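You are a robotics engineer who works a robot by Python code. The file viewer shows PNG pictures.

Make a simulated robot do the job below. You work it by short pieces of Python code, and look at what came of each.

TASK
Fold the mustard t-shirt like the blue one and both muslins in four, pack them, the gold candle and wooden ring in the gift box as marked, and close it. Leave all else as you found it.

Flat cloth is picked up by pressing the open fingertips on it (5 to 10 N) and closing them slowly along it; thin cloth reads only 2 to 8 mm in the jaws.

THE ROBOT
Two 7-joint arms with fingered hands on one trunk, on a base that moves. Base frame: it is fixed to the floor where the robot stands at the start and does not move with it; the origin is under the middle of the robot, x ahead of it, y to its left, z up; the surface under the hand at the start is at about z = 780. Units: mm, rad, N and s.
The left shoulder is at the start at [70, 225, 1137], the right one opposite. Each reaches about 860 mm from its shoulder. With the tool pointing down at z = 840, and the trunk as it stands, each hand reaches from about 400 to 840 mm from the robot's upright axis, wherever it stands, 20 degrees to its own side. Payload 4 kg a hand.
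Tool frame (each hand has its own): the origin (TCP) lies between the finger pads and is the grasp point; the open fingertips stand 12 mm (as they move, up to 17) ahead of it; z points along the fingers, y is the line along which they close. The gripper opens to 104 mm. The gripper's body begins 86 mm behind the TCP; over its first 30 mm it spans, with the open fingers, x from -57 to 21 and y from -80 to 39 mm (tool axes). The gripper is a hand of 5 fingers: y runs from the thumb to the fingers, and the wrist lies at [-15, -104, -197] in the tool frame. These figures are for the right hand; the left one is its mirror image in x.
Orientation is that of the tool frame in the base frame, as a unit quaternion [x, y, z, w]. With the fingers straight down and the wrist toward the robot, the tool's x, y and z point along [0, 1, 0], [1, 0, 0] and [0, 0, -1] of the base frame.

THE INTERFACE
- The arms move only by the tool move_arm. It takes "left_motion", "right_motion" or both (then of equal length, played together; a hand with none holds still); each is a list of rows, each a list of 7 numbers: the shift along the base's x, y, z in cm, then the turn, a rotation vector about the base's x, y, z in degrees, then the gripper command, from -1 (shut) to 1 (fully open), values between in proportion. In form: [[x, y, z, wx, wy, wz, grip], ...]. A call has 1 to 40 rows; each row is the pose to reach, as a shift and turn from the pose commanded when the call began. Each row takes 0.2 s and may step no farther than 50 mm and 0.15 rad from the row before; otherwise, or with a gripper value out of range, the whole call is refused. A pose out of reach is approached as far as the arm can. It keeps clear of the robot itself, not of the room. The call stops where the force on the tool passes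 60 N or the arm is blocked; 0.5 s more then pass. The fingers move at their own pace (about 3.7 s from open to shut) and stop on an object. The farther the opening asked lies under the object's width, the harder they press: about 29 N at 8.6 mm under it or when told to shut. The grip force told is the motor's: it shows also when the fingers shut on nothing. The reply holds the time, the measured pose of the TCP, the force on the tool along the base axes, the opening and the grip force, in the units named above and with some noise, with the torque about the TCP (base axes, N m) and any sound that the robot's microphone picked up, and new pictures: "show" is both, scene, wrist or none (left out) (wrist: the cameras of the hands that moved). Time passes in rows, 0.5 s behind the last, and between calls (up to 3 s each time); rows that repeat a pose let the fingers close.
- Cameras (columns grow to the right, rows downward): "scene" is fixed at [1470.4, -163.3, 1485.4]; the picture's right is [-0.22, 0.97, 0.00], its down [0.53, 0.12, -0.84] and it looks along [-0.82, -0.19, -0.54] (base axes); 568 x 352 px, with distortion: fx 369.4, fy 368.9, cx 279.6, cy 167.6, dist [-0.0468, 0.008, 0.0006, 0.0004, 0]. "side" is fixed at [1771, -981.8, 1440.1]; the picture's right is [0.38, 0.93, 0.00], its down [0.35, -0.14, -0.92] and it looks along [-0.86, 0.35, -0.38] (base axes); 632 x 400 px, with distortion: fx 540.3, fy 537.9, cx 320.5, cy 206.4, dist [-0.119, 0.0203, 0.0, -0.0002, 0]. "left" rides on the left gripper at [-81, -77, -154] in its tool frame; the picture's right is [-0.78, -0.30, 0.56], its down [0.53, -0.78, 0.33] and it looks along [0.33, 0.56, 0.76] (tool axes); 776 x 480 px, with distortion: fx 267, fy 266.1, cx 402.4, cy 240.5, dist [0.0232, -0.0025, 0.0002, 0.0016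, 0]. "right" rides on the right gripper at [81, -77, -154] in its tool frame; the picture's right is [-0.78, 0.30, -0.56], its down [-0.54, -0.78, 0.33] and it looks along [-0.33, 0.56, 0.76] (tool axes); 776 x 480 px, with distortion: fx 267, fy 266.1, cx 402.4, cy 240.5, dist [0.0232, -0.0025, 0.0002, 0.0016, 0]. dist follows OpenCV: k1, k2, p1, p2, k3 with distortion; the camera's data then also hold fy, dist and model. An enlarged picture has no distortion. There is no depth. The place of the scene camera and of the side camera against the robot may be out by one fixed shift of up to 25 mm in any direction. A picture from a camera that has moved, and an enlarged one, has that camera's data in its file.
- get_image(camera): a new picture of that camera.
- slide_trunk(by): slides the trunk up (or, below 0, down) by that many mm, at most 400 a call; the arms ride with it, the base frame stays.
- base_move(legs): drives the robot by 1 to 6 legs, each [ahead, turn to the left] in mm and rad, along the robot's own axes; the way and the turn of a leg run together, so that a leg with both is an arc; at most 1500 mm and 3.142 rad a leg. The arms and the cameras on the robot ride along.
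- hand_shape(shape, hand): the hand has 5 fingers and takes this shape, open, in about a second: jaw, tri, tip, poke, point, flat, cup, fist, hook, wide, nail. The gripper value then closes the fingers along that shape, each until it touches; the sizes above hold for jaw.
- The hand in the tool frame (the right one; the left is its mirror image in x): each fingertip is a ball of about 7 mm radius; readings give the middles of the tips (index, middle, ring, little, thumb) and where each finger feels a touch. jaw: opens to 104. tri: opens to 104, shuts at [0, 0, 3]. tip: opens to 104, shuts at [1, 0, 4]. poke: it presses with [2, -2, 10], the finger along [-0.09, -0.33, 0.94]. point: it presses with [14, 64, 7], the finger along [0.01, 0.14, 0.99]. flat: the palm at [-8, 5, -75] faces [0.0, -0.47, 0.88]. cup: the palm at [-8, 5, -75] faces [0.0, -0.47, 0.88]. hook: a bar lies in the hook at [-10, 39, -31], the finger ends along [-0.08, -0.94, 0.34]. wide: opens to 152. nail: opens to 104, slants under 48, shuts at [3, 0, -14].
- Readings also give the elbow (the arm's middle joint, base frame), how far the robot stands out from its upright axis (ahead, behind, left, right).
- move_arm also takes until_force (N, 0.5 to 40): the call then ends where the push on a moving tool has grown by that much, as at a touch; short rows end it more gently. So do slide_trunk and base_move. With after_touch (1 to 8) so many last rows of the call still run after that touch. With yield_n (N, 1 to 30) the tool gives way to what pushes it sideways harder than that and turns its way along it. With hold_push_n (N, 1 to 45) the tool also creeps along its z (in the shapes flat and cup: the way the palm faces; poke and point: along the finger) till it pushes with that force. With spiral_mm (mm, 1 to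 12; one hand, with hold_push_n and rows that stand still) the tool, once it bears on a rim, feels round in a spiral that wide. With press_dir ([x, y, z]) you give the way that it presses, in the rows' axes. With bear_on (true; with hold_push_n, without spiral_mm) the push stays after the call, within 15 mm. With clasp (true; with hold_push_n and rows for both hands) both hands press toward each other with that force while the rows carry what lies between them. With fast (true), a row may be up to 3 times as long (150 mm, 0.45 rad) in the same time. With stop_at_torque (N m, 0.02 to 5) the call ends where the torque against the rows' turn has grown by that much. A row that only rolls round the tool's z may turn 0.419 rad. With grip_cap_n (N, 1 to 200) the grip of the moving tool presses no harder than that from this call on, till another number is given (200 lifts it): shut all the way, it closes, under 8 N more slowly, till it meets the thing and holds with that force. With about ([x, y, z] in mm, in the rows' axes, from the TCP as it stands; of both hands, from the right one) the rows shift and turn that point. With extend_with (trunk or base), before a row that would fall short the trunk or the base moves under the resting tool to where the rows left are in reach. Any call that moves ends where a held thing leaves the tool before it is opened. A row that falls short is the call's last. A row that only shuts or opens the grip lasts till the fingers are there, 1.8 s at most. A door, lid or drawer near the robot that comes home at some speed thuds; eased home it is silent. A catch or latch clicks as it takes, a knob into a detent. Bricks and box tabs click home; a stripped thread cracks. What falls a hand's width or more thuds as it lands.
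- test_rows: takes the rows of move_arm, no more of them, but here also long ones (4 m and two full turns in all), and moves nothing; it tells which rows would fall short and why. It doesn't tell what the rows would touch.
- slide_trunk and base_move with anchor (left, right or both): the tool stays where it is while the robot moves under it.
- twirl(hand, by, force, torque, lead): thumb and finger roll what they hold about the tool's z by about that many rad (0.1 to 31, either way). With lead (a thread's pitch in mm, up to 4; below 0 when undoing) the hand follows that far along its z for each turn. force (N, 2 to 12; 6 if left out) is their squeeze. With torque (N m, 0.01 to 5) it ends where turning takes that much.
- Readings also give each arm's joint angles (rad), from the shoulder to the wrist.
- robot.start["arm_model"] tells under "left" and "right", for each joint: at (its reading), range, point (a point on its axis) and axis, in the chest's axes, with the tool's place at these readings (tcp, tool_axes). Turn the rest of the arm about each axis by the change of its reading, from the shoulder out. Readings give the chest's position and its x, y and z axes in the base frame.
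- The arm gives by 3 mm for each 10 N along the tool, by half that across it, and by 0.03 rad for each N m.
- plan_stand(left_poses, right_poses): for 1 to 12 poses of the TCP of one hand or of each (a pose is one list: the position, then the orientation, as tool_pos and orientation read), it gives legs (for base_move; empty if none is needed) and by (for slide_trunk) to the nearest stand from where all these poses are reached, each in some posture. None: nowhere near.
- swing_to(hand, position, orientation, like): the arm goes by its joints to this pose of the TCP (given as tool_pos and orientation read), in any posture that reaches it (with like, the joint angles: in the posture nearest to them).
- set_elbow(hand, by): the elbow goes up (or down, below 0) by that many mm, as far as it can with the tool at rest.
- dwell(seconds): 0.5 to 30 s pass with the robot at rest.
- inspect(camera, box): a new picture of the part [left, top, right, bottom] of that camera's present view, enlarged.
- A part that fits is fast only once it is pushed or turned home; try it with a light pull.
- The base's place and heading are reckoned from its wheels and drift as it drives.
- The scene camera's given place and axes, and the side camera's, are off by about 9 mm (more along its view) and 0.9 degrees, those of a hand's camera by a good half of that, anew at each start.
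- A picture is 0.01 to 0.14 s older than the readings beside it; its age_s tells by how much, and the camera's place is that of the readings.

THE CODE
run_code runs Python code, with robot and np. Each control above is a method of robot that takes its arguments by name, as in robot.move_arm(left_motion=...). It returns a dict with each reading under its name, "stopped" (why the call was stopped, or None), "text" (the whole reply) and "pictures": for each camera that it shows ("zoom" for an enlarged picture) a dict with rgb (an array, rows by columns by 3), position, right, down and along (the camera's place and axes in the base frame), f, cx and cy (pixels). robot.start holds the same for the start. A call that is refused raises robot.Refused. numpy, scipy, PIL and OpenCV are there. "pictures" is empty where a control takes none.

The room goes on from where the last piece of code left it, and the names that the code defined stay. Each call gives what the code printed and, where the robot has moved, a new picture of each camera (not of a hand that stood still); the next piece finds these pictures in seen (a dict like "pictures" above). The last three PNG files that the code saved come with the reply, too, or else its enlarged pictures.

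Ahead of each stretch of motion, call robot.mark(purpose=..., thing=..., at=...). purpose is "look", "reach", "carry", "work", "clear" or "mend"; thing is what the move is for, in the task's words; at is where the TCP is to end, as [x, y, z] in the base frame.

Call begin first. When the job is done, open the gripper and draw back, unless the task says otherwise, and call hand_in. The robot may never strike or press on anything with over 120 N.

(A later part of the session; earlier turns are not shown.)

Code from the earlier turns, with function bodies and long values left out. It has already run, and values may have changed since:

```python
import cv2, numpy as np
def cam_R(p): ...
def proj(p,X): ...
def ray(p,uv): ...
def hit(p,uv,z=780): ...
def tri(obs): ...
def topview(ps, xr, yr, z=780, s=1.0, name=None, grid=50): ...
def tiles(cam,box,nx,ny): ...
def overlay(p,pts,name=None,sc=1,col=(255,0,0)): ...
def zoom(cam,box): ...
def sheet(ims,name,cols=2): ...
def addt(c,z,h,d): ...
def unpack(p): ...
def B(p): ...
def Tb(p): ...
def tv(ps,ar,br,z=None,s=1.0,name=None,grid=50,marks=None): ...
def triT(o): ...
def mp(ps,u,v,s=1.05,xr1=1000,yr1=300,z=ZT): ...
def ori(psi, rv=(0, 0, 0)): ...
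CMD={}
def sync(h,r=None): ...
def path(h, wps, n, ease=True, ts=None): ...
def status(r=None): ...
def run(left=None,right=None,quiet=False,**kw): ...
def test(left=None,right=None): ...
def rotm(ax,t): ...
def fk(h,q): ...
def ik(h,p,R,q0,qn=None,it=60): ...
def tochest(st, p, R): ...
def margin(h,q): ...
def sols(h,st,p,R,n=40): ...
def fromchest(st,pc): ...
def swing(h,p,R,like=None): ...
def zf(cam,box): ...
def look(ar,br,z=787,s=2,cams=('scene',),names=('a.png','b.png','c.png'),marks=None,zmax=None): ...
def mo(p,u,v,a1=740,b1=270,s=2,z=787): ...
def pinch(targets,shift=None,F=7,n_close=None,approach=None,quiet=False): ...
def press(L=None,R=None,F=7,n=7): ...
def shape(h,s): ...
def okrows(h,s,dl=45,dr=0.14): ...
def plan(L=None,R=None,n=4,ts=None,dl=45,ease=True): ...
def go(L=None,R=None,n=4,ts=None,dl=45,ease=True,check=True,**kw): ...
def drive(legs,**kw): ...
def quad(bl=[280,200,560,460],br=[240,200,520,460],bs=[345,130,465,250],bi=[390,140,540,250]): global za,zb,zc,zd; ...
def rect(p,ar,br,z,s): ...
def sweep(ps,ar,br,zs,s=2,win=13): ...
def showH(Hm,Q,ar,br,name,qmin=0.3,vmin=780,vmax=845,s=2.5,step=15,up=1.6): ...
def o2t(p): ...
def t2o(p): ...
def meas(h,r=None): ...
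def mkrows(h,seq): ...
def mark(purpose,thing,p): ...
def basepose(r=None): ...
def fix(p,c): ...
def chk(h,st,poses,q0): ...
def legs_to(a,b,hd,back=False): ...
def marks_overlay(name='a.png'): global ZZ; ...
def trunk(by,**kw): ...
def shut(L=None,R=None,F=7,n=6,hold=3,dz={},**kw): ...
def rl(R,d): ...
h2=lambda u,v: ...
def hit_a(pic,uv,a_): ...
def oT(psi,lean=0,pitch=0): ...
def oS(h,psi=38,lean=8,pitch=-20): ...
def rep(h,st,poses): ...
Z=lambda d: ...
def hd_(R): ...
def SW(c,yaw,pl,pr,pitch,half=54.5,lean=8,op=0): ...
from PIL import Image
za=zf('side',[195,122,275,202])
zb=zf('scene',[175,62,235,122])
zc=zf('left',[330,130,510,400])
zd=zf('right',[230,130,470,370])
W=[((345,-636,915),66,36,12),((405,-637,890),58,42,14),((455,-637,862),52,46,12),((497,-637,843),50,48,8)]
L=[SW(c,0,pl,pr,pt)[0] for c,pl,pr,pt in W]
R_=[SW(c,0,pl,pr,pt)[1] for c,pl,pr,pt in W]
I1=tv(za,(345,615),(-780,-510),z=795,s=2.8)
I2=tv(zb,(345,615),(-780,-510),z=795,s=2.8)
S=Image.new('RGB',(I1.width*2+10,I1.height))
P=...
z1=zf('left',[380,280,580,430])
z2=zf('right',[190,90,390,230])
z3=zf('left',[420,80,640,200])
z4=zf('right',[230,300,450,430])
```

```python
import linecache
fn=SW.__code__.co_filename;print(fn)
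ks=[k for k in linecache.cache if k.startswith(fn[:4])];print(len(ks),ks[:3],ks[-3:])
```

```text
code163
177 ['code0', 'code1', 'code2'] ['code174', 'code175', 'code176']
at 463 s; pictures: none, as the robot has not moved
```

```python
out=[]
for k in ks[:-6]:
    s=''.join(linecache.cache[k][2])
    if 'mark(' in s and ('shirt' in s or 'sleeve' in s):
        ls=[l for l in s.split('\n') if l.strip() and not l.strip().startswith(('quad(','sheet(','za=','zb=','z1=','look(','Image.','print('))]
        out.append('## '+k+'\n'+'\n'.join(ls))
txt='\n'.join(out);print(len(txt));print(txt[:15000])
```

```text
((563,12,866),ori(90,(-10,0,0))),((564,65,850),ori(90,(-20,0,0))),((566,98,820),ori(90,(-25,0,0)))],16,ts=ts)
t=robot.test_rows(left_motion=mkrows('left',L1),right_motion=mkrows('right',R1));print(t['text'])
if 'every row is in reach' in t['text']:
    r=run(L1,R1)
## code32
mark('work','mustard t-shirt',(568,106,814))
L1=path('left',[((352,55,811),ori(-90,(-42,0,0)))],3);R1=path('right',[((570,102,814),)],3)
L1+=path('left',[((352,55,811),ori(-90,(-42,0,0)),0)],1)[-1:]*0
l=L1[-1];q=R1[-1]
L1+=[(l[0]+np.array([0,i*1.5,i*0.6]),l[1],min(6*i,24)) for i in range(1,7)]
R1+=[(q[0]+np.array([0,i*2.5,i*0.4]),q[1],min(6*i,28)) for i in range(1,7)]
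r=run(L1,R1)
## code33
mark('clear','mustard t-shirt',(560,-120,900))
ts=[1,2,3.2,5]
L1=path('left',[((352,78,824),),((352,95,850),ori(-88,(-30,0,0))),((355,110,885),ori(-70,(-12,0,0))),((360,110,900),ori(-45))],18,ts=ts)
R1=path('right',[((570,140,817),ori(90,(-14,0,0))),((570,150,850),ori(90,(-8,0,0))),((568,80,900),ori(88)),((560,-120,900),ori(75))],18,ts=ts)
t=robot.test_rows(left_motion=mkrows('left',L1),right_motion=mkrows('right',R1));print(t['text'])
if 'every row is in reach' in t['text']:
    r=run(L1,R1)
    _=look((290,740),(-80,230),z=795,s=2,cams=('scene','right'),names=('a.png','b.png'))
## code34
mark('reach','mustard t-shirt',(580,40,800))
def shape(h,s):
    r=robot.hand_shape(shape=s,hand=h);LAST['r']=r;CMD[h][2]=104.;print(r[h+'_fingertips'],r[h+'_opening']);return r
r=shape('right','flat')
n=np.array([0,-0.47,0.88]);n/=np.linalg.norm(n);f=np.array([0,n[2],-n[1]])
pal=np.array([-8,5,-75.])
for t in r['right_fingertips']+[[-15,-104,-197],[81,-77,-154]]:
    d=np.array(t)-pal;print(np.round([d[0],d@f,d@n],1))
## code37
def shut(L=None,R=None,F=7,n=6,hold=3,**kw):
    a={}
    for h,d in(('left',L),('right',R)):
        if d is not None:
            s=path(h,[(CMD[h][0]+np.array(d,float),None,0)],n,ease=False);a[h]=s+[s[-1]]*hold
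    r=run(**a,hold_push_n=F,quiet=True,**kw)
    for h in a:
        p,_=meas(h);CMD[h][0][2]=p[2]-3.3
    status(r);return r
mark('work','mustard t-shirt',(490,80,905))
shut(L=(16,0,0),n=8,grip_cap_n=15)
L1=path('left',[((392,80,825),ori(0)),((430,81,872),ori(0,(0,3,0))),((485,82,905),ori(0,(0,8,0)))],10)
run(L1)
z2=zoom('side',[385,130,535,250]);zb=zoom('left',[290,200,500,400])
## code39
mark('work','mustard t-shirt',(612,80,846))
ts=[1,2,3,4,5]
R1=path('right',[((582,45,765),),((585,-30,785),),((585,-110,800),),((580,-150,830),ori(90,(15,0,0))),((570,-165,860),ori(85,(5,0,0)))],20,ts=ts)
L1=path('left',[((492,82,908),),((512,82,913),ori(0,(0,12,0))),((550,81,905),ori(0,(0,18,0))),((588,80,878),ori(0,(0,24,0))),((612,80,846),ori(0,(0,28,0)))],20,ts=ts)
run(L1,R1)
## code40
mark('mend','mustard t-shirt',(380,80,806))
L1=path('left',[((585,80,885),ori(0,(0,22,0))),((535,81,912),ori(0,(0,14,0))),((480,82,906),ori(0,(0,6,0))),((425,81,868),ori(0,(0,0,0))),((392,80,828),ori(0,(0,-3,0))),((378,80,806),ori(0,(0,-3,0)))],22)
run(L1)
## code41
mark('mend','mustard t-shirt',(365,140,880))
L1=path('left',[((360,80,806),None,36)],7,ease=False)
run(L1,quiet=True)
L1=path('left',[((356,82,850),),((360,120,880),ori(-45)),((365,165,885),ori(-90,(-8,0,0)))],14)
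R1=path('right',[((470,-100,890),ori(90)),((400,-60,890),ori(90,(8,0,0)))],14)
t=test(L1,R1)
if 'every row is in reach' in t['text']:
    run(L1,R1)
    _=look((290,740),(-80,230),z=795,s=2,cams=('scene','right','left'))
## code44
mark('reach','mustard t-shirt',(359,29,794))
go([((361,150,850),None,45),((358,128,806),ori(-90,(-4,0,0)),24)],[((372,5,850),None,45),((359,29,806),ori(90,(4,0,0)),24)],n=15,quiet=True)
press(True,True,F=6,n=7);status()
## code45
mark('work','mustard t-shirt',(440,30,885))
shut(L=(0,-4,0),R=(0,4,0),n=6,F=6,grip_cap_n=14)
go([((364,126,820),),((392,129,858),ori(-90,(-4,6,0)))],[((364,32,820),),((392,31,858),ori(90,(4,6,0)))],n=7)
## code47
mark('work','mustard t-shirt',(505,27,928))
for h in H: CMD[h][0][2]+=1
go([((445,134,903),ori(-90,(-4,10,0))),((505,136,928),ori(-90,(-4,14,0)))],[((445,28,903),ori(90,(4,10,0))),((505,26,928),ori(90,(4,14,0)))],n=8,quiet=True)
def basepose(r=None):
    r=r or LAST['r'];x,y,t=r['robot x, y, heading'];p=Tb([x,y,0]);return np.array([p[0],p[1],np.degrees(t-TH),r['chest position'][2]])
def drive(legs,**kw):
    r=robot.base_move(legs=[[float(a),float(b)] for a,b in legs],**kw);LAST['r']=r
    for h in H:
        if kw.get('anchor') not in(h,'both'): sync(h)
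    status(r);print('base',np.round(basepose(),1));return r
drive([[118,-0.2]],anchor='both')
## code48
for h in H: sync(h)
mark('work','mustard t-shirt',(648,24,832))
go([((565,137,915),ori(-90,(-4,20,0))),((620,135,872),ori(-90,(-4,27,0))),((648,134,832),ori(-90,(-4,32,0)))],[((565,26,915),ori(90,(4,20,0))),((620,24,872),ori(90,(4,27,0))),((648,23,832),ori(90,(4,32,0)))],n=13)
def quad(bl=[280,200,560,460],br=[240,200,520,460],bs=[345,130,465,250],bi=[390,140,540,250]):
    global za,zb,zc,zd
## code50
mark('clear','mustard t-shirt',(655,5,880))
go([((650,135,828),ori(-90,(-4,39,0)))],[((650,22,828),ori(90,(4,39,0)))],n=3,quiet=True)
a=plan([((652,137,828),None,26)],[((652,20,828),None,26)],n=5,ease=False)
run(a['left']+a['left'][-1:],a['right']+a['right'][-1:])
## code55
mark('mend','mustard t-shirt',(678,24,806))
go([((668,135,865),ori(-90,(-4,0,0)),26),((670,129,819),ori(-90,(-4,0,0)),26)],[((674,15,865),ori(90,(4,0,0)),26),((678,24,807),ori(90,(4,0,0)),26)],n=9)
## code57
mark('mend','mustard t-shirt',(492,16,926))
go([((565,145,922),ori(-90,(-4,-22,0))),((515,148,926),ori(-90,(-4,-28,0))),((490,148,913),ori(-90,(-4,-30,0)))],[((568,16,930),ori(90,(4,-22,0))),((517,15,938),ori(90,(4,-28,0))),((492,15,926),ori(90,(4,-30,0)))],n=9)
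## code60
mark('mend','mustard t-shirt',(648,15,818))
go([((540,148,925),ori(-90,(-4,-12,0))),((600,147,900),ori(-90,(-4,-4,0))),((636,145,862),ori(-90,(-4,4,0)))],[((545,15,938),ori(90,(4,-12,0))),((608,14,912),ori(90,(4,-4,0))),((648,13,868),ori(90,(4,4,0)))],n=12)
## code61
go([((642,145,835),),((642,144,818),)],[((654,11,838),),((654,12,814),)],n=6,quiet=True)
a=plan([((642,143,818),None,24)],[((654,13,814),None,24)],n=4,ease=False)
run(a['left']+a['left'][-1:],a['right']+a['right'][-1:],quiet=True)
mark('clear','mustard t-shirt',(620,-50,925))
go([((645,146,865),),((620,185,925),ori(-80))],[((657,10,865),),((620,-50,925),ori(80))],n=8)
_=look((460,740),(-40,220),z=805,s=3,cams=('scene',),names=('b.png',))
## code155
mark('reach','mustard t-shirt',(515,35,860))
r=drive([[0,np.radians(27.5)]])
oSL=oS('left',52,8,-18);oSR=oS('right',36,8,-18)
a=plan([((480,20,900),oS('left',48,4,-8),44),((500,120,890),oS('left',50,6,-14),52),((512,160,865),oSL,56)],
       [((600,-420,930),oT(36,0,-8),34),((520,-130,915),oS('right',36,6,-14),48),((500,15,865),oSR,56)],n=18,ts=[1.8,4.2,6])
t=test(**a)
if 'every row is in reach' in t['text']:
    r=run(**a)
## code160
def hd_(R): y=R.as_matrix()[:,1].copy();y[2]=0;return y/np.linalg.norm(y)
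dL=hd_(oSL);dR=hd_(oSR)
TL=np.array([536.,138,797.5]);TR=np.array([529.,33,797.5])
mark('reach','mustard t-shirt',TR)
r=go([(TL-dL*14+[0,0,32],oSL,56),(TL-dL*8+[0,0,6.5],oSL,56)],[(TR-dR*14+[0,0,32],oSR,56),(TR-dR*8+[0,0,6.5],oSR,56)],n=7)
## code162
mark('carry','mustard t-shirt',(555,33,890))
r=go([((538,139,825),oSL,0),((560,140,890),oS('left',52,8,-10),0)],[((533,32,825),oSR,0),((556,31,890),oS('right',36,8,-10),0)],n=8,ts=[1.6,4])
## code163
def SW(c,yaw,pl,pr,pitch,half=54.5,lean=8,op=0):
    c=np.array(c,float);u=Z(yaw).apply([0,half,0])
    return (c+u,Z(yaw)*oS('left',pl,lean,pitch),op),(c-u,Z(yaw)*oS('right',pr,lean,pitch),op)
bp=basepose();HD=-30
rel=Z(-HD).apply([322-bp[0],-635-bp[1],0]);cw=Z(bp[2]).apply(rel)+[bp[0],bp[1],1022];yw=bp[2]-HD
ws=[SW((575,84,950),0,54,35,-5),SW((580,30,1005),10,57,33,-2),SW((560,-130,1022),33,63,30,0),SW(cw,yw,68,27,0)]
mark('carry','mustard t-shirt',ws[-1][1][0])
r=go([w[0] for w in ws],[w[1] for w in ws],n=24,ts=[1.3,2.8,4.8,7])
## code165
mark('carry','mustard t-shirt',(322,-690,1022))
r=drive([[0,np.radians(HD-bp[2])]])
at 463 s; pictures: none, as the robot has not moved
```

```python
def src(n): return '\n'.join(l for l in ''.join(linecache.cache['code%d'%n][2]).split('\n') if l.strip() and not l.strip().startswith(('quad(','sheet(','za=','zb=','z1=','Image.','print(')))
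print(txt[:len(txt)-7900][-7000:])
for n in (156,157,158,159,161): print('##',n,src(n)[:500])
```

```text
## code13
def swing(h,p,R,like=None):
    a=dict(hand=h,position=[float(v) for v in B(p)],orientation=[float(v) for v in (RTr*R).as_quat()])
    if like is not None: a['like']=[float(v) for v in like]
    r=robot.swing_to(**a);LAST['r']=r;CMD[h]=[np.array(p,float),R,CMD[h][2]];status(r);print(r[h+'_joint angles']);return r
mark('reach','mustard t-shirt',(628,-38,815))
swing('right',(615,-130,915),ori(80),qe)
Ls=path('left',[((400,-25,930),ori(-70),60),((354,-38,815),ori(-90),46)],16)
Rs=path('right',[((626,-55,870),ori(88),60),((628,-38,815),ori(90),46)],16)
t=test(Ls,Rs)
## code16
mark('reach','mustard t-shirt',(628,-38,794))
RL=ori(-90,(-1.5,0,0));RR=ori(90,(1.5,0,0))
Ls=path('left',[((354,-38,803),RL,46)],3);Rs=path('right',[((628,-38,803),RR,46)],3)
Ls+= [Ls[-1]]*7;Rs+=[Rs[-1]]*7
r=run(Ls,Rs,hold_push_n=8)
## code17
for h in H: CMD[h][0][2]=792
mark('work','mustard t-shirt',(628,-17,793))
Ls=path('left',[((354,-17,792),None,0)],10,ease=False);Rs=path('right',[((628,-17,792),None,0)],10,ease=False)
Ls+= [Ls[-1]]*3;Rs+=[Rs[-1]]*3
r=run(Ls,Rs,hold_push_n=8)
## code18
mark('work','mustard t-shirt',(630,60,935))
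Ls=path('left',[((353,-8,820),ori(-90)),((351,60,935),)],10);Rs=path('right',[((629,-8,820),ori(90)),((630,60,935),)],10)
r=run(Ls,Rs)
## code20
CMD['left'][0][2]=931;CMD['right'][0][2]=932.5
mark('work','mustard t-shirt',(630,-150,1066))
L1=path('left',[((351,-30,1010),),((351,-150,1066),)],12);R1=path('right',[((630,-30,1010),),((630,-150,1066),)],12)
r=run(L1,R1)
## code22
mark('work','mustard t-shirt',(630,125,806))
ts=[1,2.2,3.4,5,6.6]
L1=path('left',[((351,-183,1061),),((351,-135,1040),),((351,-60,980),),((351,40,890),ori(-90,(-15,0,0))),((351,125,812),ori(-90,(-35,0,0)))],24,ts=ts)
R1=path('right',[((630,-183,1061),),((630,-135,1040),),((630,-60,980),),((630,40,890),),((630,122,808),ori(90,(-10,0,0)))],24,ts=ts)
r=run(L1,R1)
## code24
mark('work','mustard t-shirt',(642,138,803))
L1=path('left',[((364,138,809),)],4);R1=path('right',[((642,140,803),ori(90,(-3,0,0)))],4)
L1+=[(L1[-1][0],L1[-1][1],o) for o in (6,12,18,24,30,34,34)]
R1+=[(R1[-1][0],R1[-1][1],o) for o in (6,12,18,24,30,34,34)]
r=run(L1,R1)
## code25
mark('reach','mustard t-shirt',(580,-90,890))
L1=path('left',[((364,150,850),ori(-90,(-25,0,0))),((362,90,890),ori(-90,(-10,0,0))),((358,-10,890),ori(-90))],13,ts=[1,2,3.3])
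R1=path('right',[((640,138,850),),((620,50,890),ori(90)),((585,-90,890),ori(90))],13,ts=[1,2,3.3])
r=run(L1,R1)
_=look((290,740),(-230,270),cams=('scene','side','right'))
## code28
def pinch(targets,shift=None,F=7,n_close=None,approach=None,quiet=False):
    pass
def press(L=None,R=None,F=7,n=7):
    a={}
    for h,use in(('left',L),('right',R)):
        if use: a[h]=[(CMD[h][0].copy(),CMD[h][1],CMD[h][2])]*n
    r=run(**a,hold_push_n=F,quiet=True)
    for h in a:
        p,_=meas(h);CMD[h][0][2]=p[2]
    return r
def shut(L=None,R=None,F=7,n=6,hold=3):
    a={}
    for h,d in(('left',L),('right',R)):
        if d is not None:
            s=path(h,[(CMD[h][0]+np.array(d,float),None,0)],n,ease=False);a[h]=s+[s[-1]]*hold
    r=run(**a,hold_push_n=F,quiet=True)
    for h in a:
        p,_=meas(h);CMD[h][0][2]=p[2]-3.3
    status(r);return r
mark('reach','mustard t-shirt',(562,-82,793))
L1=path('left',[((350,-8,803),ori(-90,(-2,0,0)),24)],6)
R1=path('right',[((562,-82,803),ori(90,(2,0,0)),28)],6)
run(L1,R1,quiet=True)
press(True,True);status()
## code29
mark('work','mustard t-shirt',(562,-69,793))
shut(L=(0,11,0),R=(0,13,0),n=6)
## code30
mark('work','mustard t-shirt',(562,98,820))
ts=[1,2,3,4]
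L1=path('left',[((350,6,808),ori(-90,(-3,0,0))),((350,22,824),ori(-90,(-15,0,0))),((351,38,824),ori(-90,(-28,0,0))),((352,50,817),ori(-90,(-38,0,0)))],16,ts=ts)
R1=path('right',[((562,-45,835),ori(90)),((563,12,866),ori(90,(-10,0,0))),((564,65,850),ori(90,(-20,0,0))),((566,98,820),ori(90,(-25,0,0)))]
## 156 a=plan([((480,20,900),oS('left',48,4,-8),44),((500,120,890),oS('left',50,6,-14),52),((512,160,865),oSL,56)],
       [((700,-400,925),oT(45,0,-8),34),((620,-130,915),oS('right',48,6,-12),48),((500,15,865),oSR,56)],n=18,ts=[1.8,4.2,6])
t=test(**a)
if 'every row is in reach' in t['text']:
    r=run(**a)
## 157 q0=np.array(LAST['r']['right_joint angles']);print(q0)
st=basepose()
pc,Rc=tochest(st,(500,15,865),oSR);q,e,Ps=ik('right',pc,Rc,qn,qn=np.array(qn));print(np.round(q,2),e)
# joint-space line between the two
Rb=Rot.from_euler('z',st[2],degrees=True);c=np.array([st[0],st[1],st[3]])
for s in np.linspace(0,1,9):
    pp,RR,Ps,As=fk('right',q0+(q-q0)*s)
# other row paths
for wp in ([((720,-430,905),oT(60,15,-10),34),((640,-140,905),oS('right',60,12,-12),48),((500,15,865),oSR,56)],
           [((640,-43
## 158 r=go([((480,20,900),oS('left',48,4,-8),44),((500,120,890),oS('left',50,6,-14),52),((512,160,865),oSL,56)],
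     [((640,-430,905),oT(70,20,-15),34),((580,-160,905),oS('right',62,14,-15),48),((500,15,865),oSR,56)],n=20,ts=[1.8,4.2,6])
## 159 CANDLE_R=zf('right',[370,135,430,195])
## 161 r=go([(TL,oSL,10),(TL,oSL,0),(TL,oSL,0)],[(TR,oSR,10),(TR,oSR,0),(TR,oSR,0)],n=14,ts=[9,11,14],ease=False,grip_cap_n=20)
at 463 s; pictures: none, as the robot has not moved
```

```python
bp=basepose();print(bp)
HD=0
rel=Z(-HD).apply([795-bp[0],-350-bp[1],0]);cw=Z(bp[2]).apply(rel)+[bp[0],bp[1],1025];yw=bp[2]-HD;print(cw,yw)
ws=[SW((485,-634,900),0,50,46,4),SW((490,-636,990),-3,50,44,2),SW((560,-652,1032),-14,51,42,0),SW(cw,yw,52,40,-4)]
a=plan([w[0] for w in ws],[w[1] for w in ws],n=16)
t=test(**a)
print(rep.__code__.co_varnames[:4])
st=(bp[0],bp[1],0,bp[3])
for h,i in(('left',0),('right',1)):
    print(h);rep(h,st,[SW(c,0,52,38,pt)[i][:2] for c,pt in(((795,-350,1025),-4),((790,-350,950),-8),((660,-350,870),-14),((570,-350,805),-18))])
```

```text
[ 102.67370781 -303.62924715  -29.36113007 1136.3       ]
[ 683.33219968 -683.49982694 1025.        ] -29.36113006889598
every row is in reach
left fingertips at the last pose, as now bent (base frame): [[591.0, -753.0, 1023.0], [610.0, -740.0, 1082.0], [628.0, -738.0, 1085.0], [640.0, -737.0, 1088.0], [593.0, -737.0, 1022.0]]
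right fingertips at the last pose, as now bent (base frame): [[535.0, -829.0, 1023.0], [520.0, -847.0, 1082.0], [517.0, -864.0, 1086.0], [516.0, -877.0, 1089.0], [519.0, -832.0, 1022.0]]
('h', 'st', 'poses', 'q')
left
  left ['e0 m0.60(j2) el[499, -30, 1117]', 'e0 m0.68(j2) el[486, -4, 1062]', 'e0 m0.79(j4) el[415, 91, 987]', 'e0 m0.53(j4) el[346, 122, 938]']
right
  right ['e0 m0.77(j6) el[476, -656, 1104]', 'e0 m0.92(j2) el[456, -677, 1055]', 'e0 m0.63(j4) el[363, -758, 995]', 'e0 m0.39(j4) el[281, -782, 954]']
at 463 s; pictures: scene, side
```

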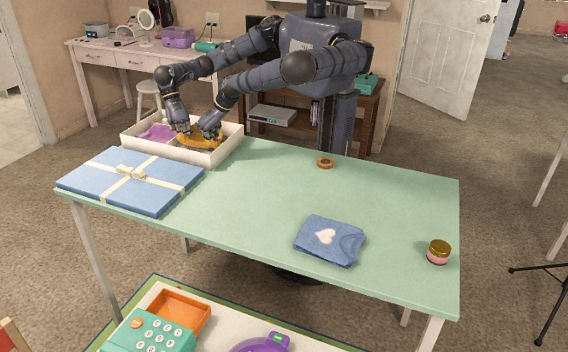

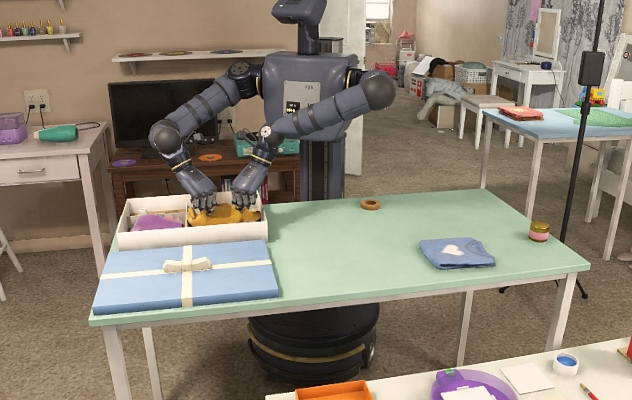

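```python
mark('mend','mustard t-shirt',(795,-404,1025))
run(**a,quiet=True)
r=drive([[0,np.radians(HD-bp[2])]])
quad([250,120,600,420],[180,120,530,420],[170,90,290,220],[180,140,340,280])
```

```text
t 468.6 stopped: None
left [ 794.  -301.5 1024.6] y [ 0.61 -0.79  0.07] z [-0.07 -0.14 -0.99] F [ 0.3 -0.4 -1. ] open 8.0 grip 19.8 err [0. 0. 0.] elb [ 496.  -18. 1171.]
right [ 792.8 -410.5 1024.9] y [0.77 0.63 0.07] z [-0.03  0.15 -0.99] F [-1.7  0.8  1.7] open 6.1 grip 19.9 err [0. 0. 0.] elb [ 474. -644. 1083.]
base [ 1.0110e+02 -3.0600e+02 -7.0000e-01  1.1356e+03]
at 469 s; pictures: scene, right, left, side, a.png
```

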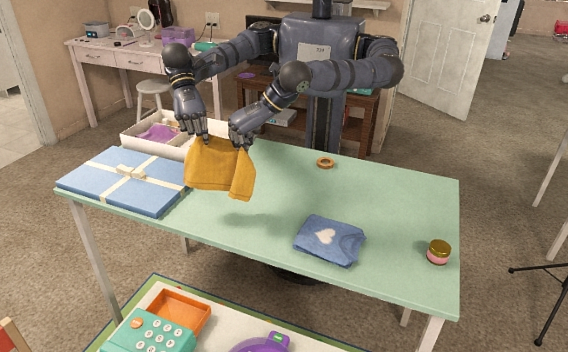

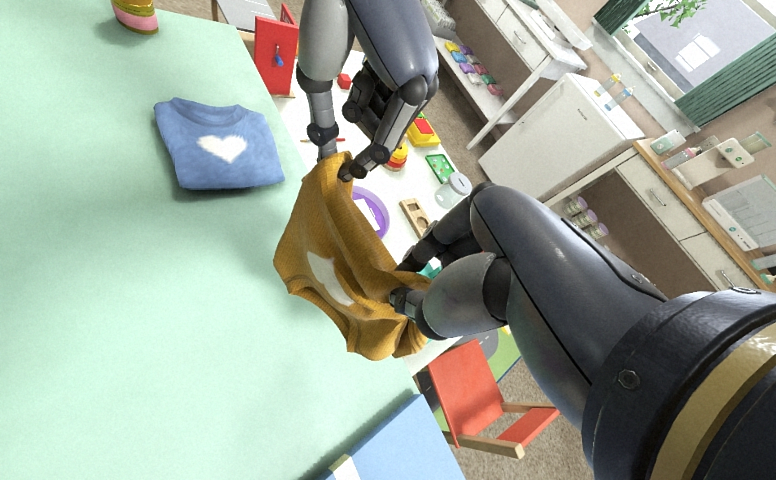

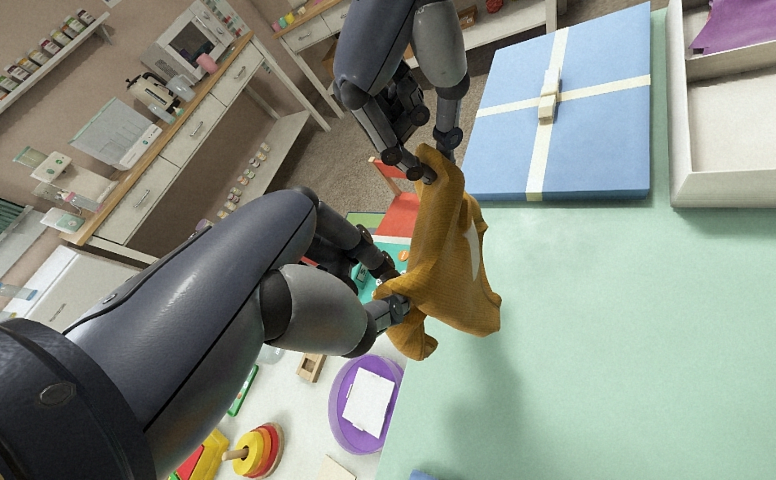

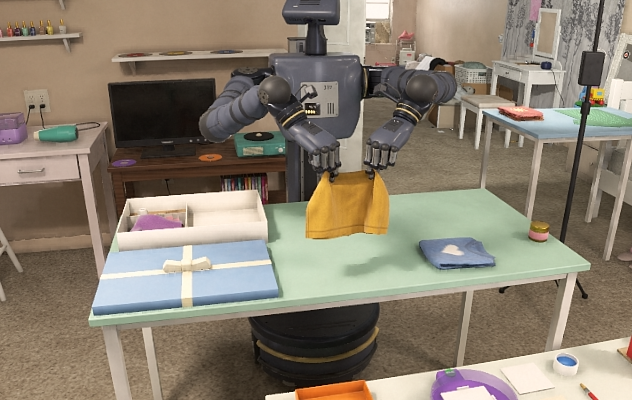

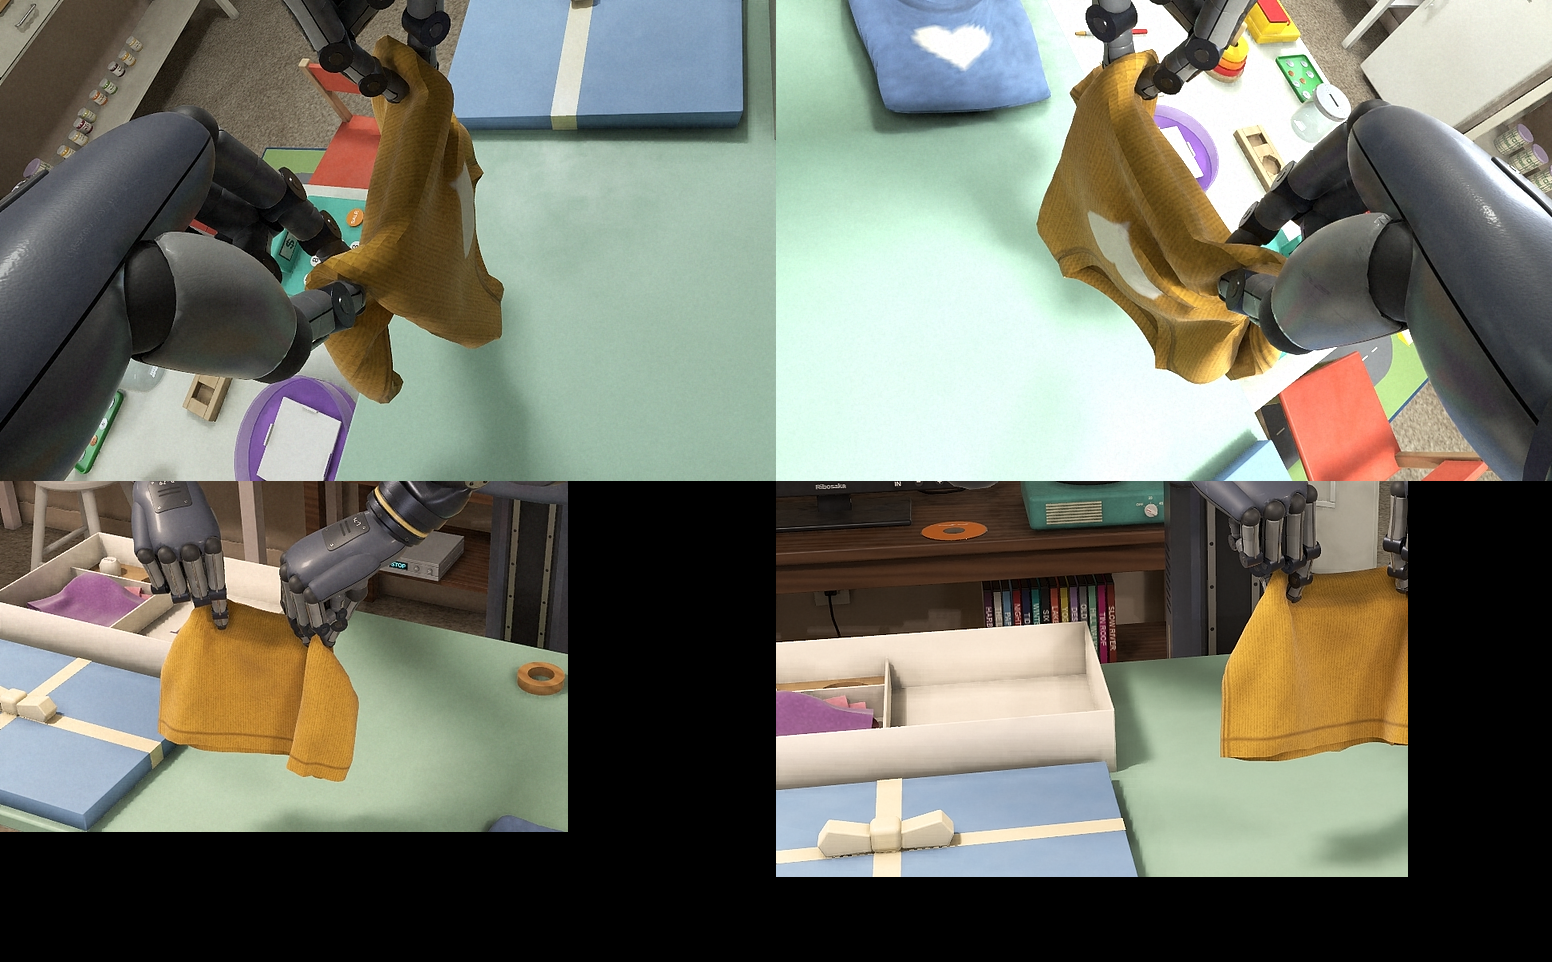

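```python
z1=zf('left',[400,180,560,380]);z2=zf('right',[250,210,450,380]);z3=zf('scene',[175,130,275,210]);z4=zf('side',[295,165,400,245])
sheet([Image.fromarray(z['rgb']) for z in(z1,z2,z3,z4)],'b.png')
P={'collarL':((504,287),(1061-776,277)),'collarR':((483,174),(1156-776,367)),'shoulderL':((500,338),(1038-776,228))}
for k,(u,v) in P.items(): print(k,triT([(za,u),(zb,v)]))
```

```text
collarL (array([ 763.8, -351.3,  869.2]), [array([1.2, 0.3]), array([ 1.1, -0.5])])
collarR (array([ 794.7, -436.2,  876.1]), [array([0., 0.]), array([ 0., -0.])])
shoulderL (array([ 759.1, -315.3,  879.5]), [array([-0.4, -0.1]), array([-0.4,  0.1])])
at 472 s; pictures: b.png
```

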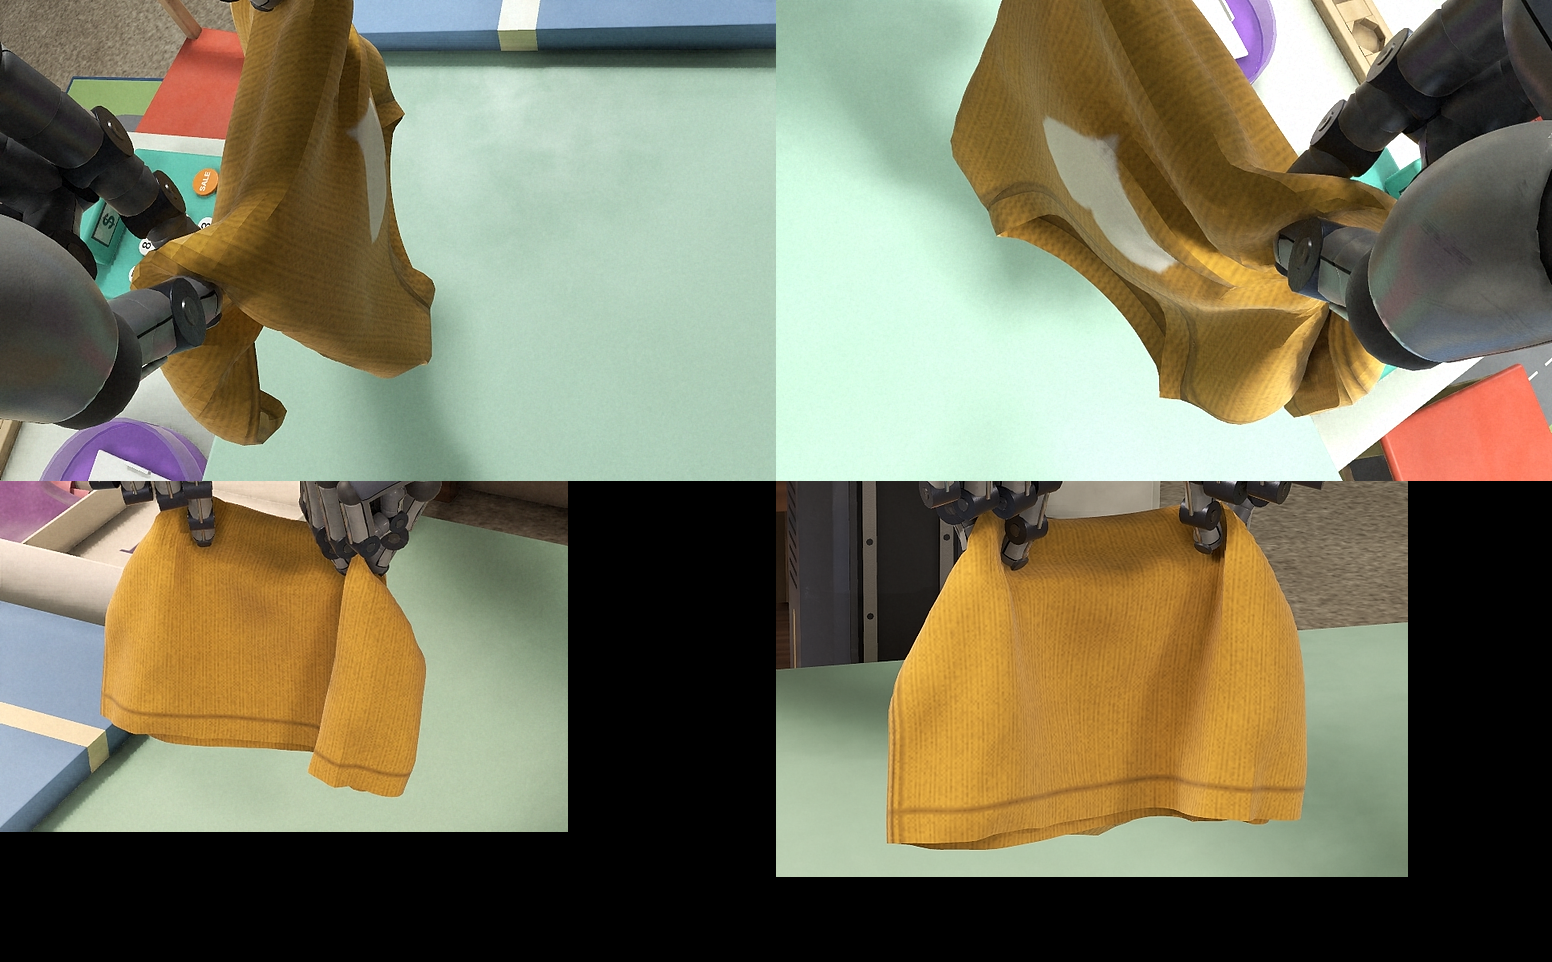

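```python
mark('mend','mustard t-shirt',(585,-403,806))
ws=[SW((815,-350,985),4,52,40,-6),SW((805,-348,946),8,52,40,-10),SW((750,-348,920),10,52,38,-14),SW((670,-348,864),10,52,37,-17),SW((608,-348,824),10,52,36,-18),SW((575,-348,806),10,52,36,-18)]
r=go([w[0] for w in ws],[w[1] for w in ws],n=22)
quad([120,100,560,440],[220,100,660,440],[215,150,335,250],[260,190,400,290])
```

```text
t 477.2 stopped: None
left [ 565.4 -294.5  805.9] y [ 0.71 -0.64  0.31] z [ 0.13 -0.3  -0.94] F [ 0.5 -1.1  0.1] open 7.7 grip 20.0 err [-0.1 -0.2 -0.1] elb [ 391.  136. 1015.]
right [ 584.  -402.2  806.4] y [0.66 0.69 0.31] z [ 0.11  0.32 -0.94] F [3.4 1.7 1.4] open 6.1 grip 19.9 err [-0.5 -0.6  0.4] elb [ 281. -761.  927.]
at 477 s; pictures: scene, right, left, side, a.png
```

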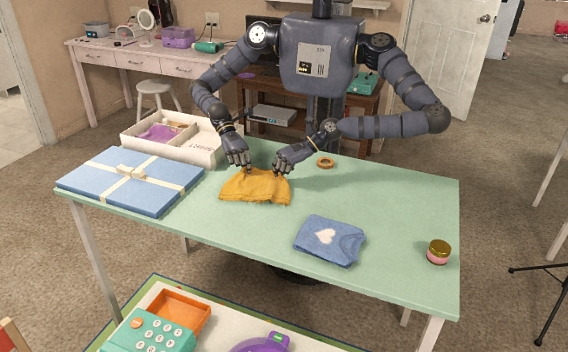

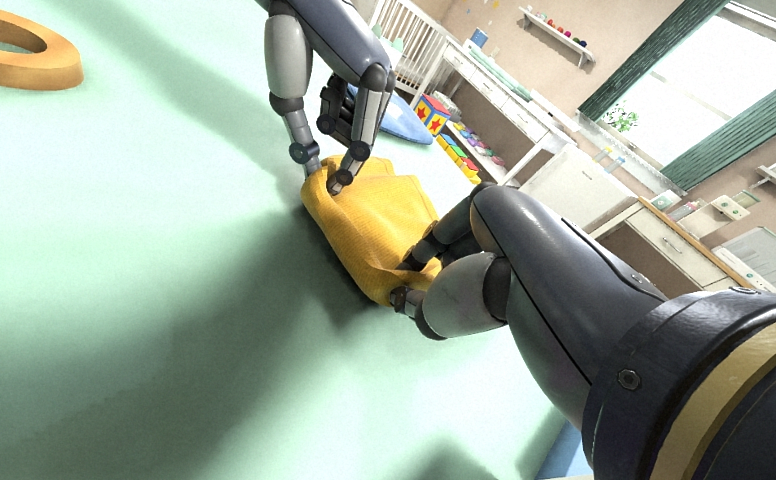

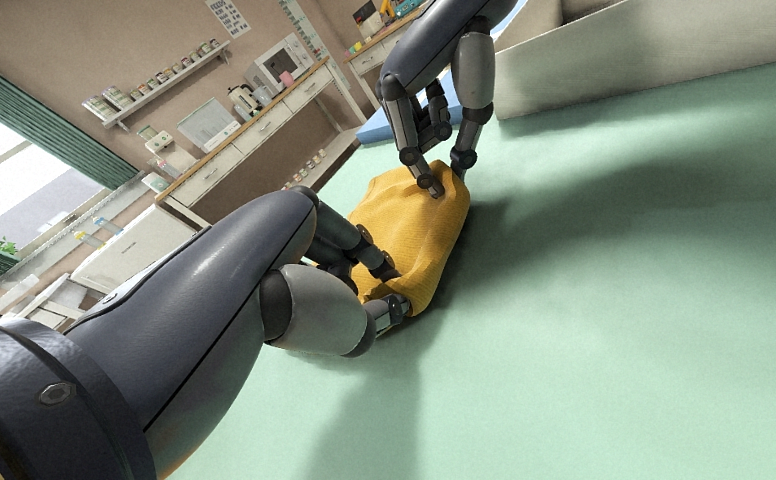

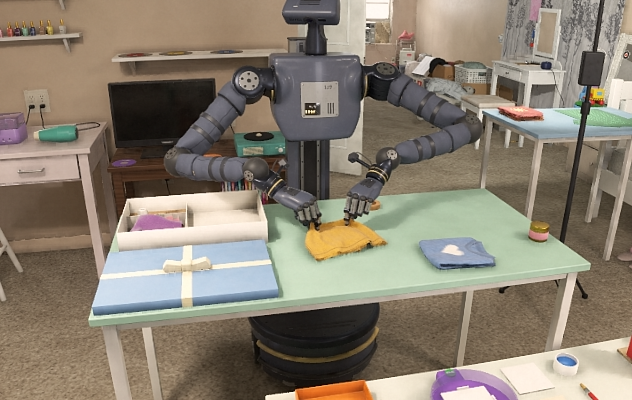

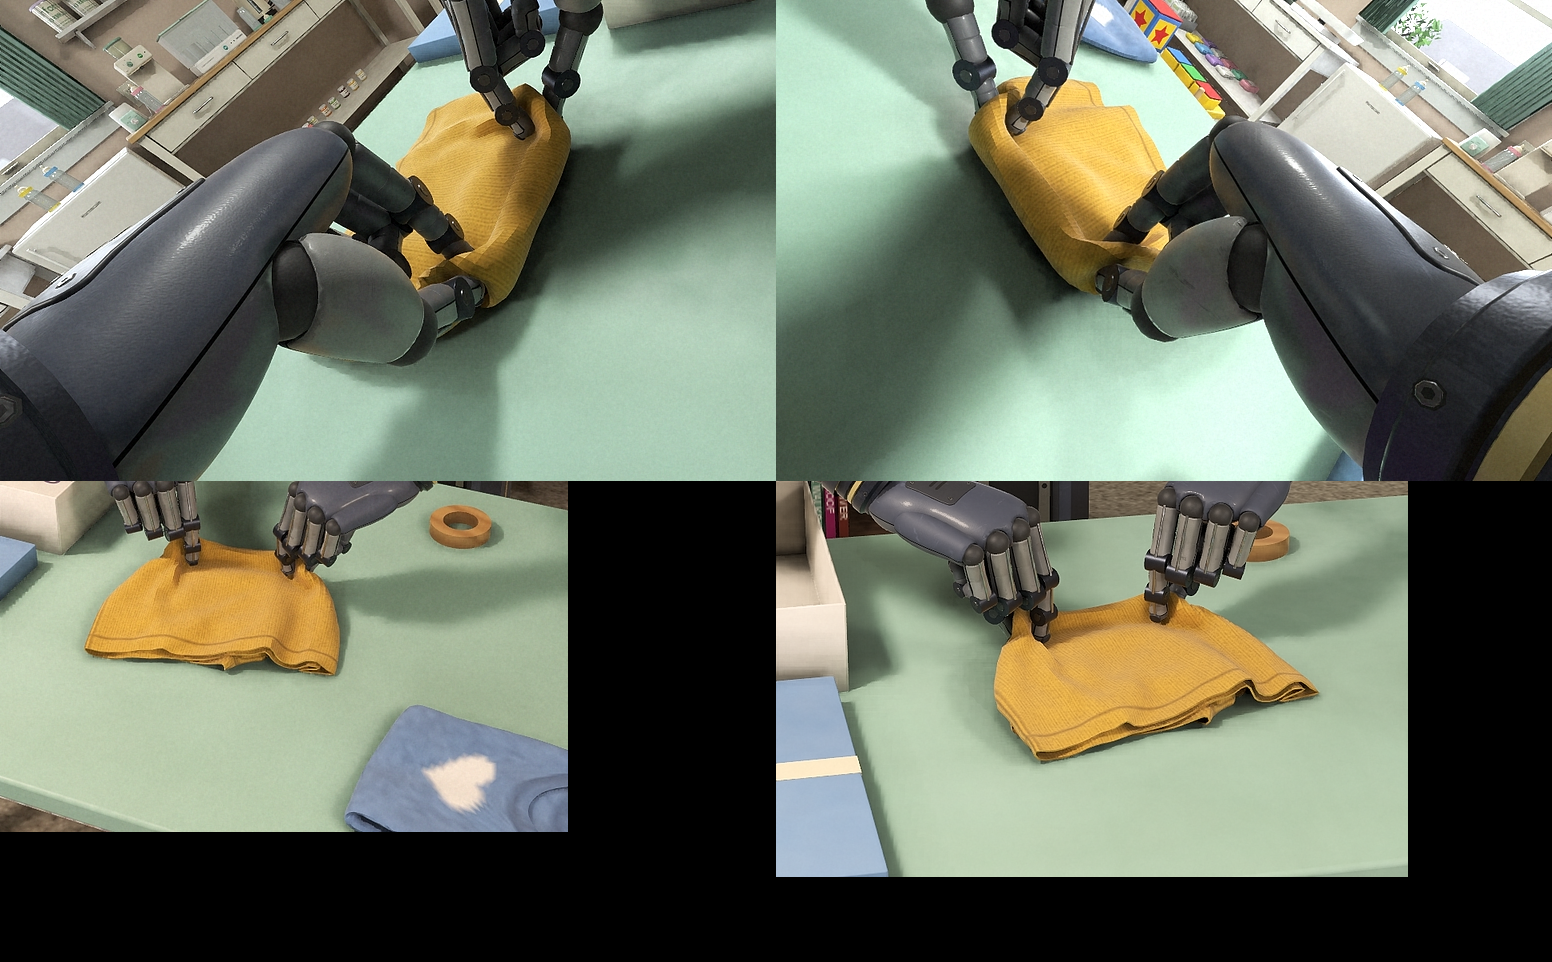

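```python
P={'hemR':((86,649-481),(1038-776,755-481)),'hemL':((336,673-481),(1318-776,692-481)),'sideL':((340,630-481),(1270-776,645-481)),'collarL':((226,670-481),(1208-776,724-481))}
for k,(u,v) in P.items(): print(k,triT([(zc,u),(zd,v)]),np.round(Tb(hit(zc,u,787))),np.round(Tb(hit(zd,v,787))))
_=look((520,790),(-520,-170),z=790,s=2.2,cams=('scene','side'),names=('b.png','c.png'))
```

```text
hemR (array([ 732.9, -422. ,  790.9]), [array([0.1, 0.8]), array([-0.5, -1. ])]) [[ 728. -426.  787.]] [[ 727. -420.  787.]]
hemL (array([ 670.6, -212.2,  784.1]), [array([0. , 0.4]), array([-0.2, -0.5])]) [[ 673. -211.  787.]] [[ 677. -214.  787.]]
sideL (array([ 618.8, -228.8,  794.2]), [array([-0.4, -3.5]), array([2., 4.])]) [[ 614. -230.  787.]] [[ 597. -223.  787.]]
collarL (array([ 705.1, -300.6,  785.8]), [array([0., 0.]), array([-0., -0.])]) [[ 707. -300.  787.]] [[ 708. -301.  787.]]
at 477 s; pictures: b.png, c.png
```

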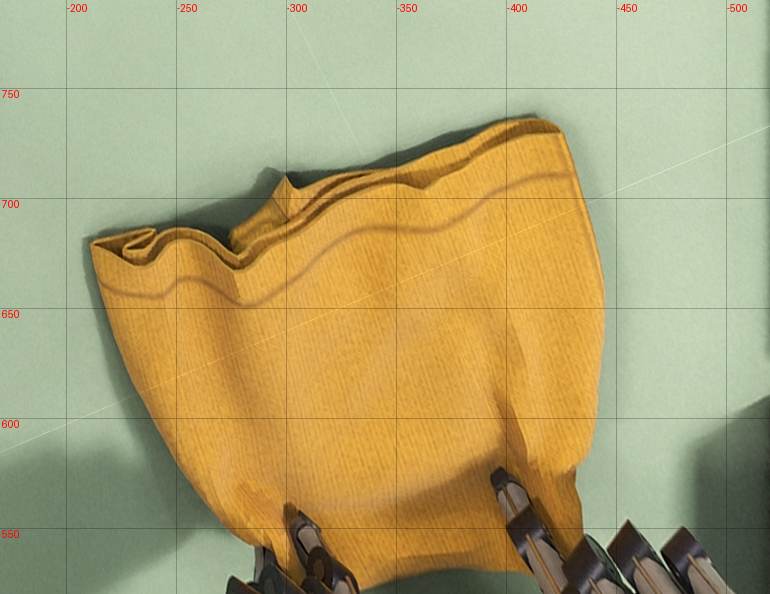

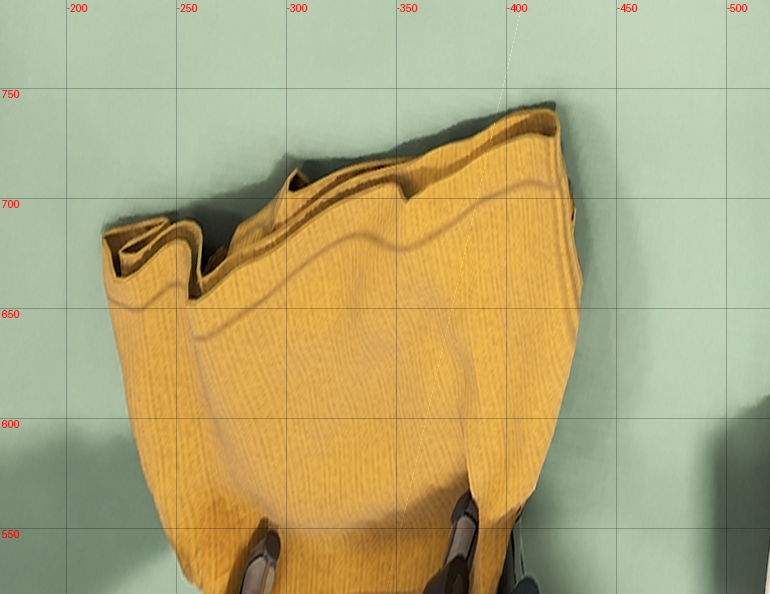

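```python
pl,Rl,_=CMD['left'];pr,Rr,_=CMD['right']
dl_=hd_(Rl);dr_=hd_(Rr)
BL=oS('left',73,8,-16);BR=oS('right',98,8,-16)
st=basepose()
rep('left',st,[((662,-225,800),BL),((540,-255,930),oS('left',85,-10,-8)),((385,-264,815),oS('left',85,-20,-8)),((382,-286,810),oS('left',85,-20,-28))])
rep('right',st,[((718,-415,800),BR),((545,-450,930),oS('right',90,-10,-8)),((385,-464,815),oS('right',88,-20,-5)),((382,-386,810),oS('right',88,-20,-20))])
aL=[(pl-dl_*4+[0,0,3],Rl,24),(pl-dl_*16+[0,0,8],Rl,42),(pl-dl_*24+[0,0,45],Rl,44),((600,-235,880),oS('left',66,8,-16),44),((655,-215,850),BL,44)]
aR=[(pr-dr_*4+[0,0,3],Rr,24),(pr-dr_*16+[0,0,8],Rr,42),(pr-dr_*24+[0,0,45],Rr,44),((640,-432,880),oS('right',70,8,-16),44),((718,-428,850),BR,44)]
a=plan(aL,aR,n=20,ts=[3,6,8.5,13,18]);t=test(**a)
```

```text
left ['e0 m0.95(j6) el[387, 88, 949]', 'e0 m0.36(j4) el[387, 146, 1026]', 'e56 m0.00(j4) el[294, 170, 958]', 'e0 m0.05(j4) el[210, 183, 941]']
  right ['e0 m0.24(j4) el[479, -565, 1029]', 'e0 m0.44(j4) el[324, -803, 1029]', 'e50 m0.00(j4) el[208, -856, 1086]', 'e0 m0.01(j4) el[224, -835, 1017]']
every row is in reach
left fingertips at the last pose, as now bent (base frame): [[608.0, -331.0, 850.0], [623.0, -302.0, 904.0], [640.0, -297.0, 907.0], [652.0, -294.0, 910.0], [608.0, -315.0, 847.0]]
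right fingertips at the last pose, as now bent (base frame): [[635.0, -532.0, 849.0], [653.0, -560.0, 905.0], [669.0, -565.0, 907.0], [682.0, -567.0, 910.0], [639.0, -547.0, 846.0]]
at 477 s; pictures: scene, side
```

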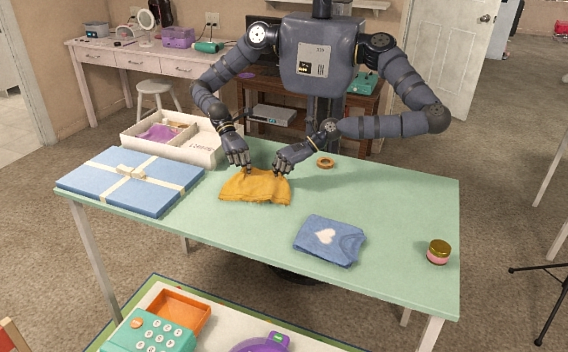

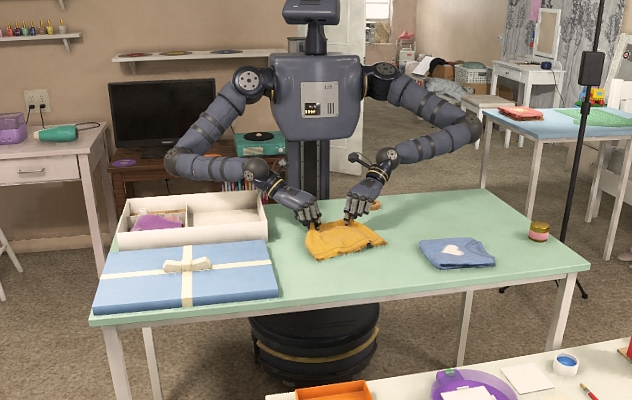

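```python
for dz in (50,80,110):
    s2=(st[0],st[1],st[2],st[3]+dz);print(dz)
    rep('left',s2,[((662,-225,798),BL),((540,-255,930),oS('left',85,-5,-8)),((385,-264,815),oS('left',85,-12,-8)),((382,-286,810),oS('left',85,-12,-28)),((690,-295,798),oS('left',85,8,-18))])
    rep('right',s2,[((718,-415,798),BR),((545,-450,930),oS('right',90,-5,-8)),((385,-464,815),oS('right',88,-12,-5)),((382,-386,810),oS('right',88,-12,-20)),((690,-405,798),oS('right',88,8,-18))])
```

```text
50
  left ['e0 m0.94(j2) el[381, 73, 980]', 'e0 m0.45(j4) el[379, 143, 1056]', 'e0 m0.09(j4) el[290, 169, 1005]', 'e0 m0.23(j4) el[243, 183, 1000]', 'e0 m0.66(j2) el[433, -17, 992]']
  right ['e17 m0.00(j4) el[481, -536, 1079]', 'e1632 m0.00(j1) el[219, -385, 1478]', 'e1597 m0.00(j1) el[210, -388, 1481]', 'e1755 m0.00(j1) el[211, -388, 1480]', 'e1827 m0.00(j2) el[250, -385, 1471]']
80
  left ['e0 m0.91(j2) el[378, 62, 999]', 'e0 m0.48(j4) el[373, 143, 1076]', 'e0 m0.17(j4) el[282, 166, 1025]', 'e0 m0.32(j4) el[244, 177, 1022]', 'e0 m0.14(j3) el[494, -41, 1144]']
  right ['e28 m0.00(j4) el[476, -535, 1095]', 'e1661 m0.00(j1) el[218, -385, 1508]', 'e1618 m0.00(j1) el[211, -388, 1510]', 'e1748 m0.00(j1) el[209, -389, 1511]', 'e1954 m0.00(j1) el[219, -385, 1508]']
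110
  left ['e0 m0.86(j2) el[376, 49, 1020]', 'e0 m0.51(j4) el[367, 141, 1097]', 'e0 m0.26(j4) el[274, 161, 1046]', 'e0 m0.41(j4) el[247, 170, 1045]', 'e0 m0.17(j3) el[486, -56, 1141]']
  right ['e41 m0.00(j4) el[471, -534, 1113]', 'e1687 m0.00(j1) el[218, -385, 1538]', 'e1644 m0.00(j1) el[211, -387, 1540]', 'e1757 m0.00(j1) el[209, -389, 1541]', 'e1995 m0.00(j1) el[217, -385, 1538]']
at 477 s; pictures: none, as the robot has not moved
```

```python
mark('mend','mustard t-shirt',(718,-428,850))
r=run(**a)
quad([260,200,520,440],[250,200,510,440],[215,150,335,250],[280,200,400,280])
_=look((520,790),(-520,-170),z=790,s=2.2,cams=('scene',),names=('b.png',))
```

```text
t 481.8 stopped: None
left [ 655.2 -215.4  849.7] y [ 0.28 -0.92  0.28] z [-0.06 -0.3  -0.95] F [ 0.5 -0.7  0.3] open 43.0 grip 0.1 err [ 0.2 -0.4 -0.3] elb [ 417.  135. 1080.]
right [ 717.9 -427.7  849.9] y [-0.13  0.95  0.28] z [-0.18  0.25 -0.95] F [0.5 1.8 2.4] open 43.0 grip 0.1 err [-0.1  0.3 -0.1] elb [ 472. -604. 1028.]
at 482 s; pictures: scene, right, left, side, a.png, b.png
```

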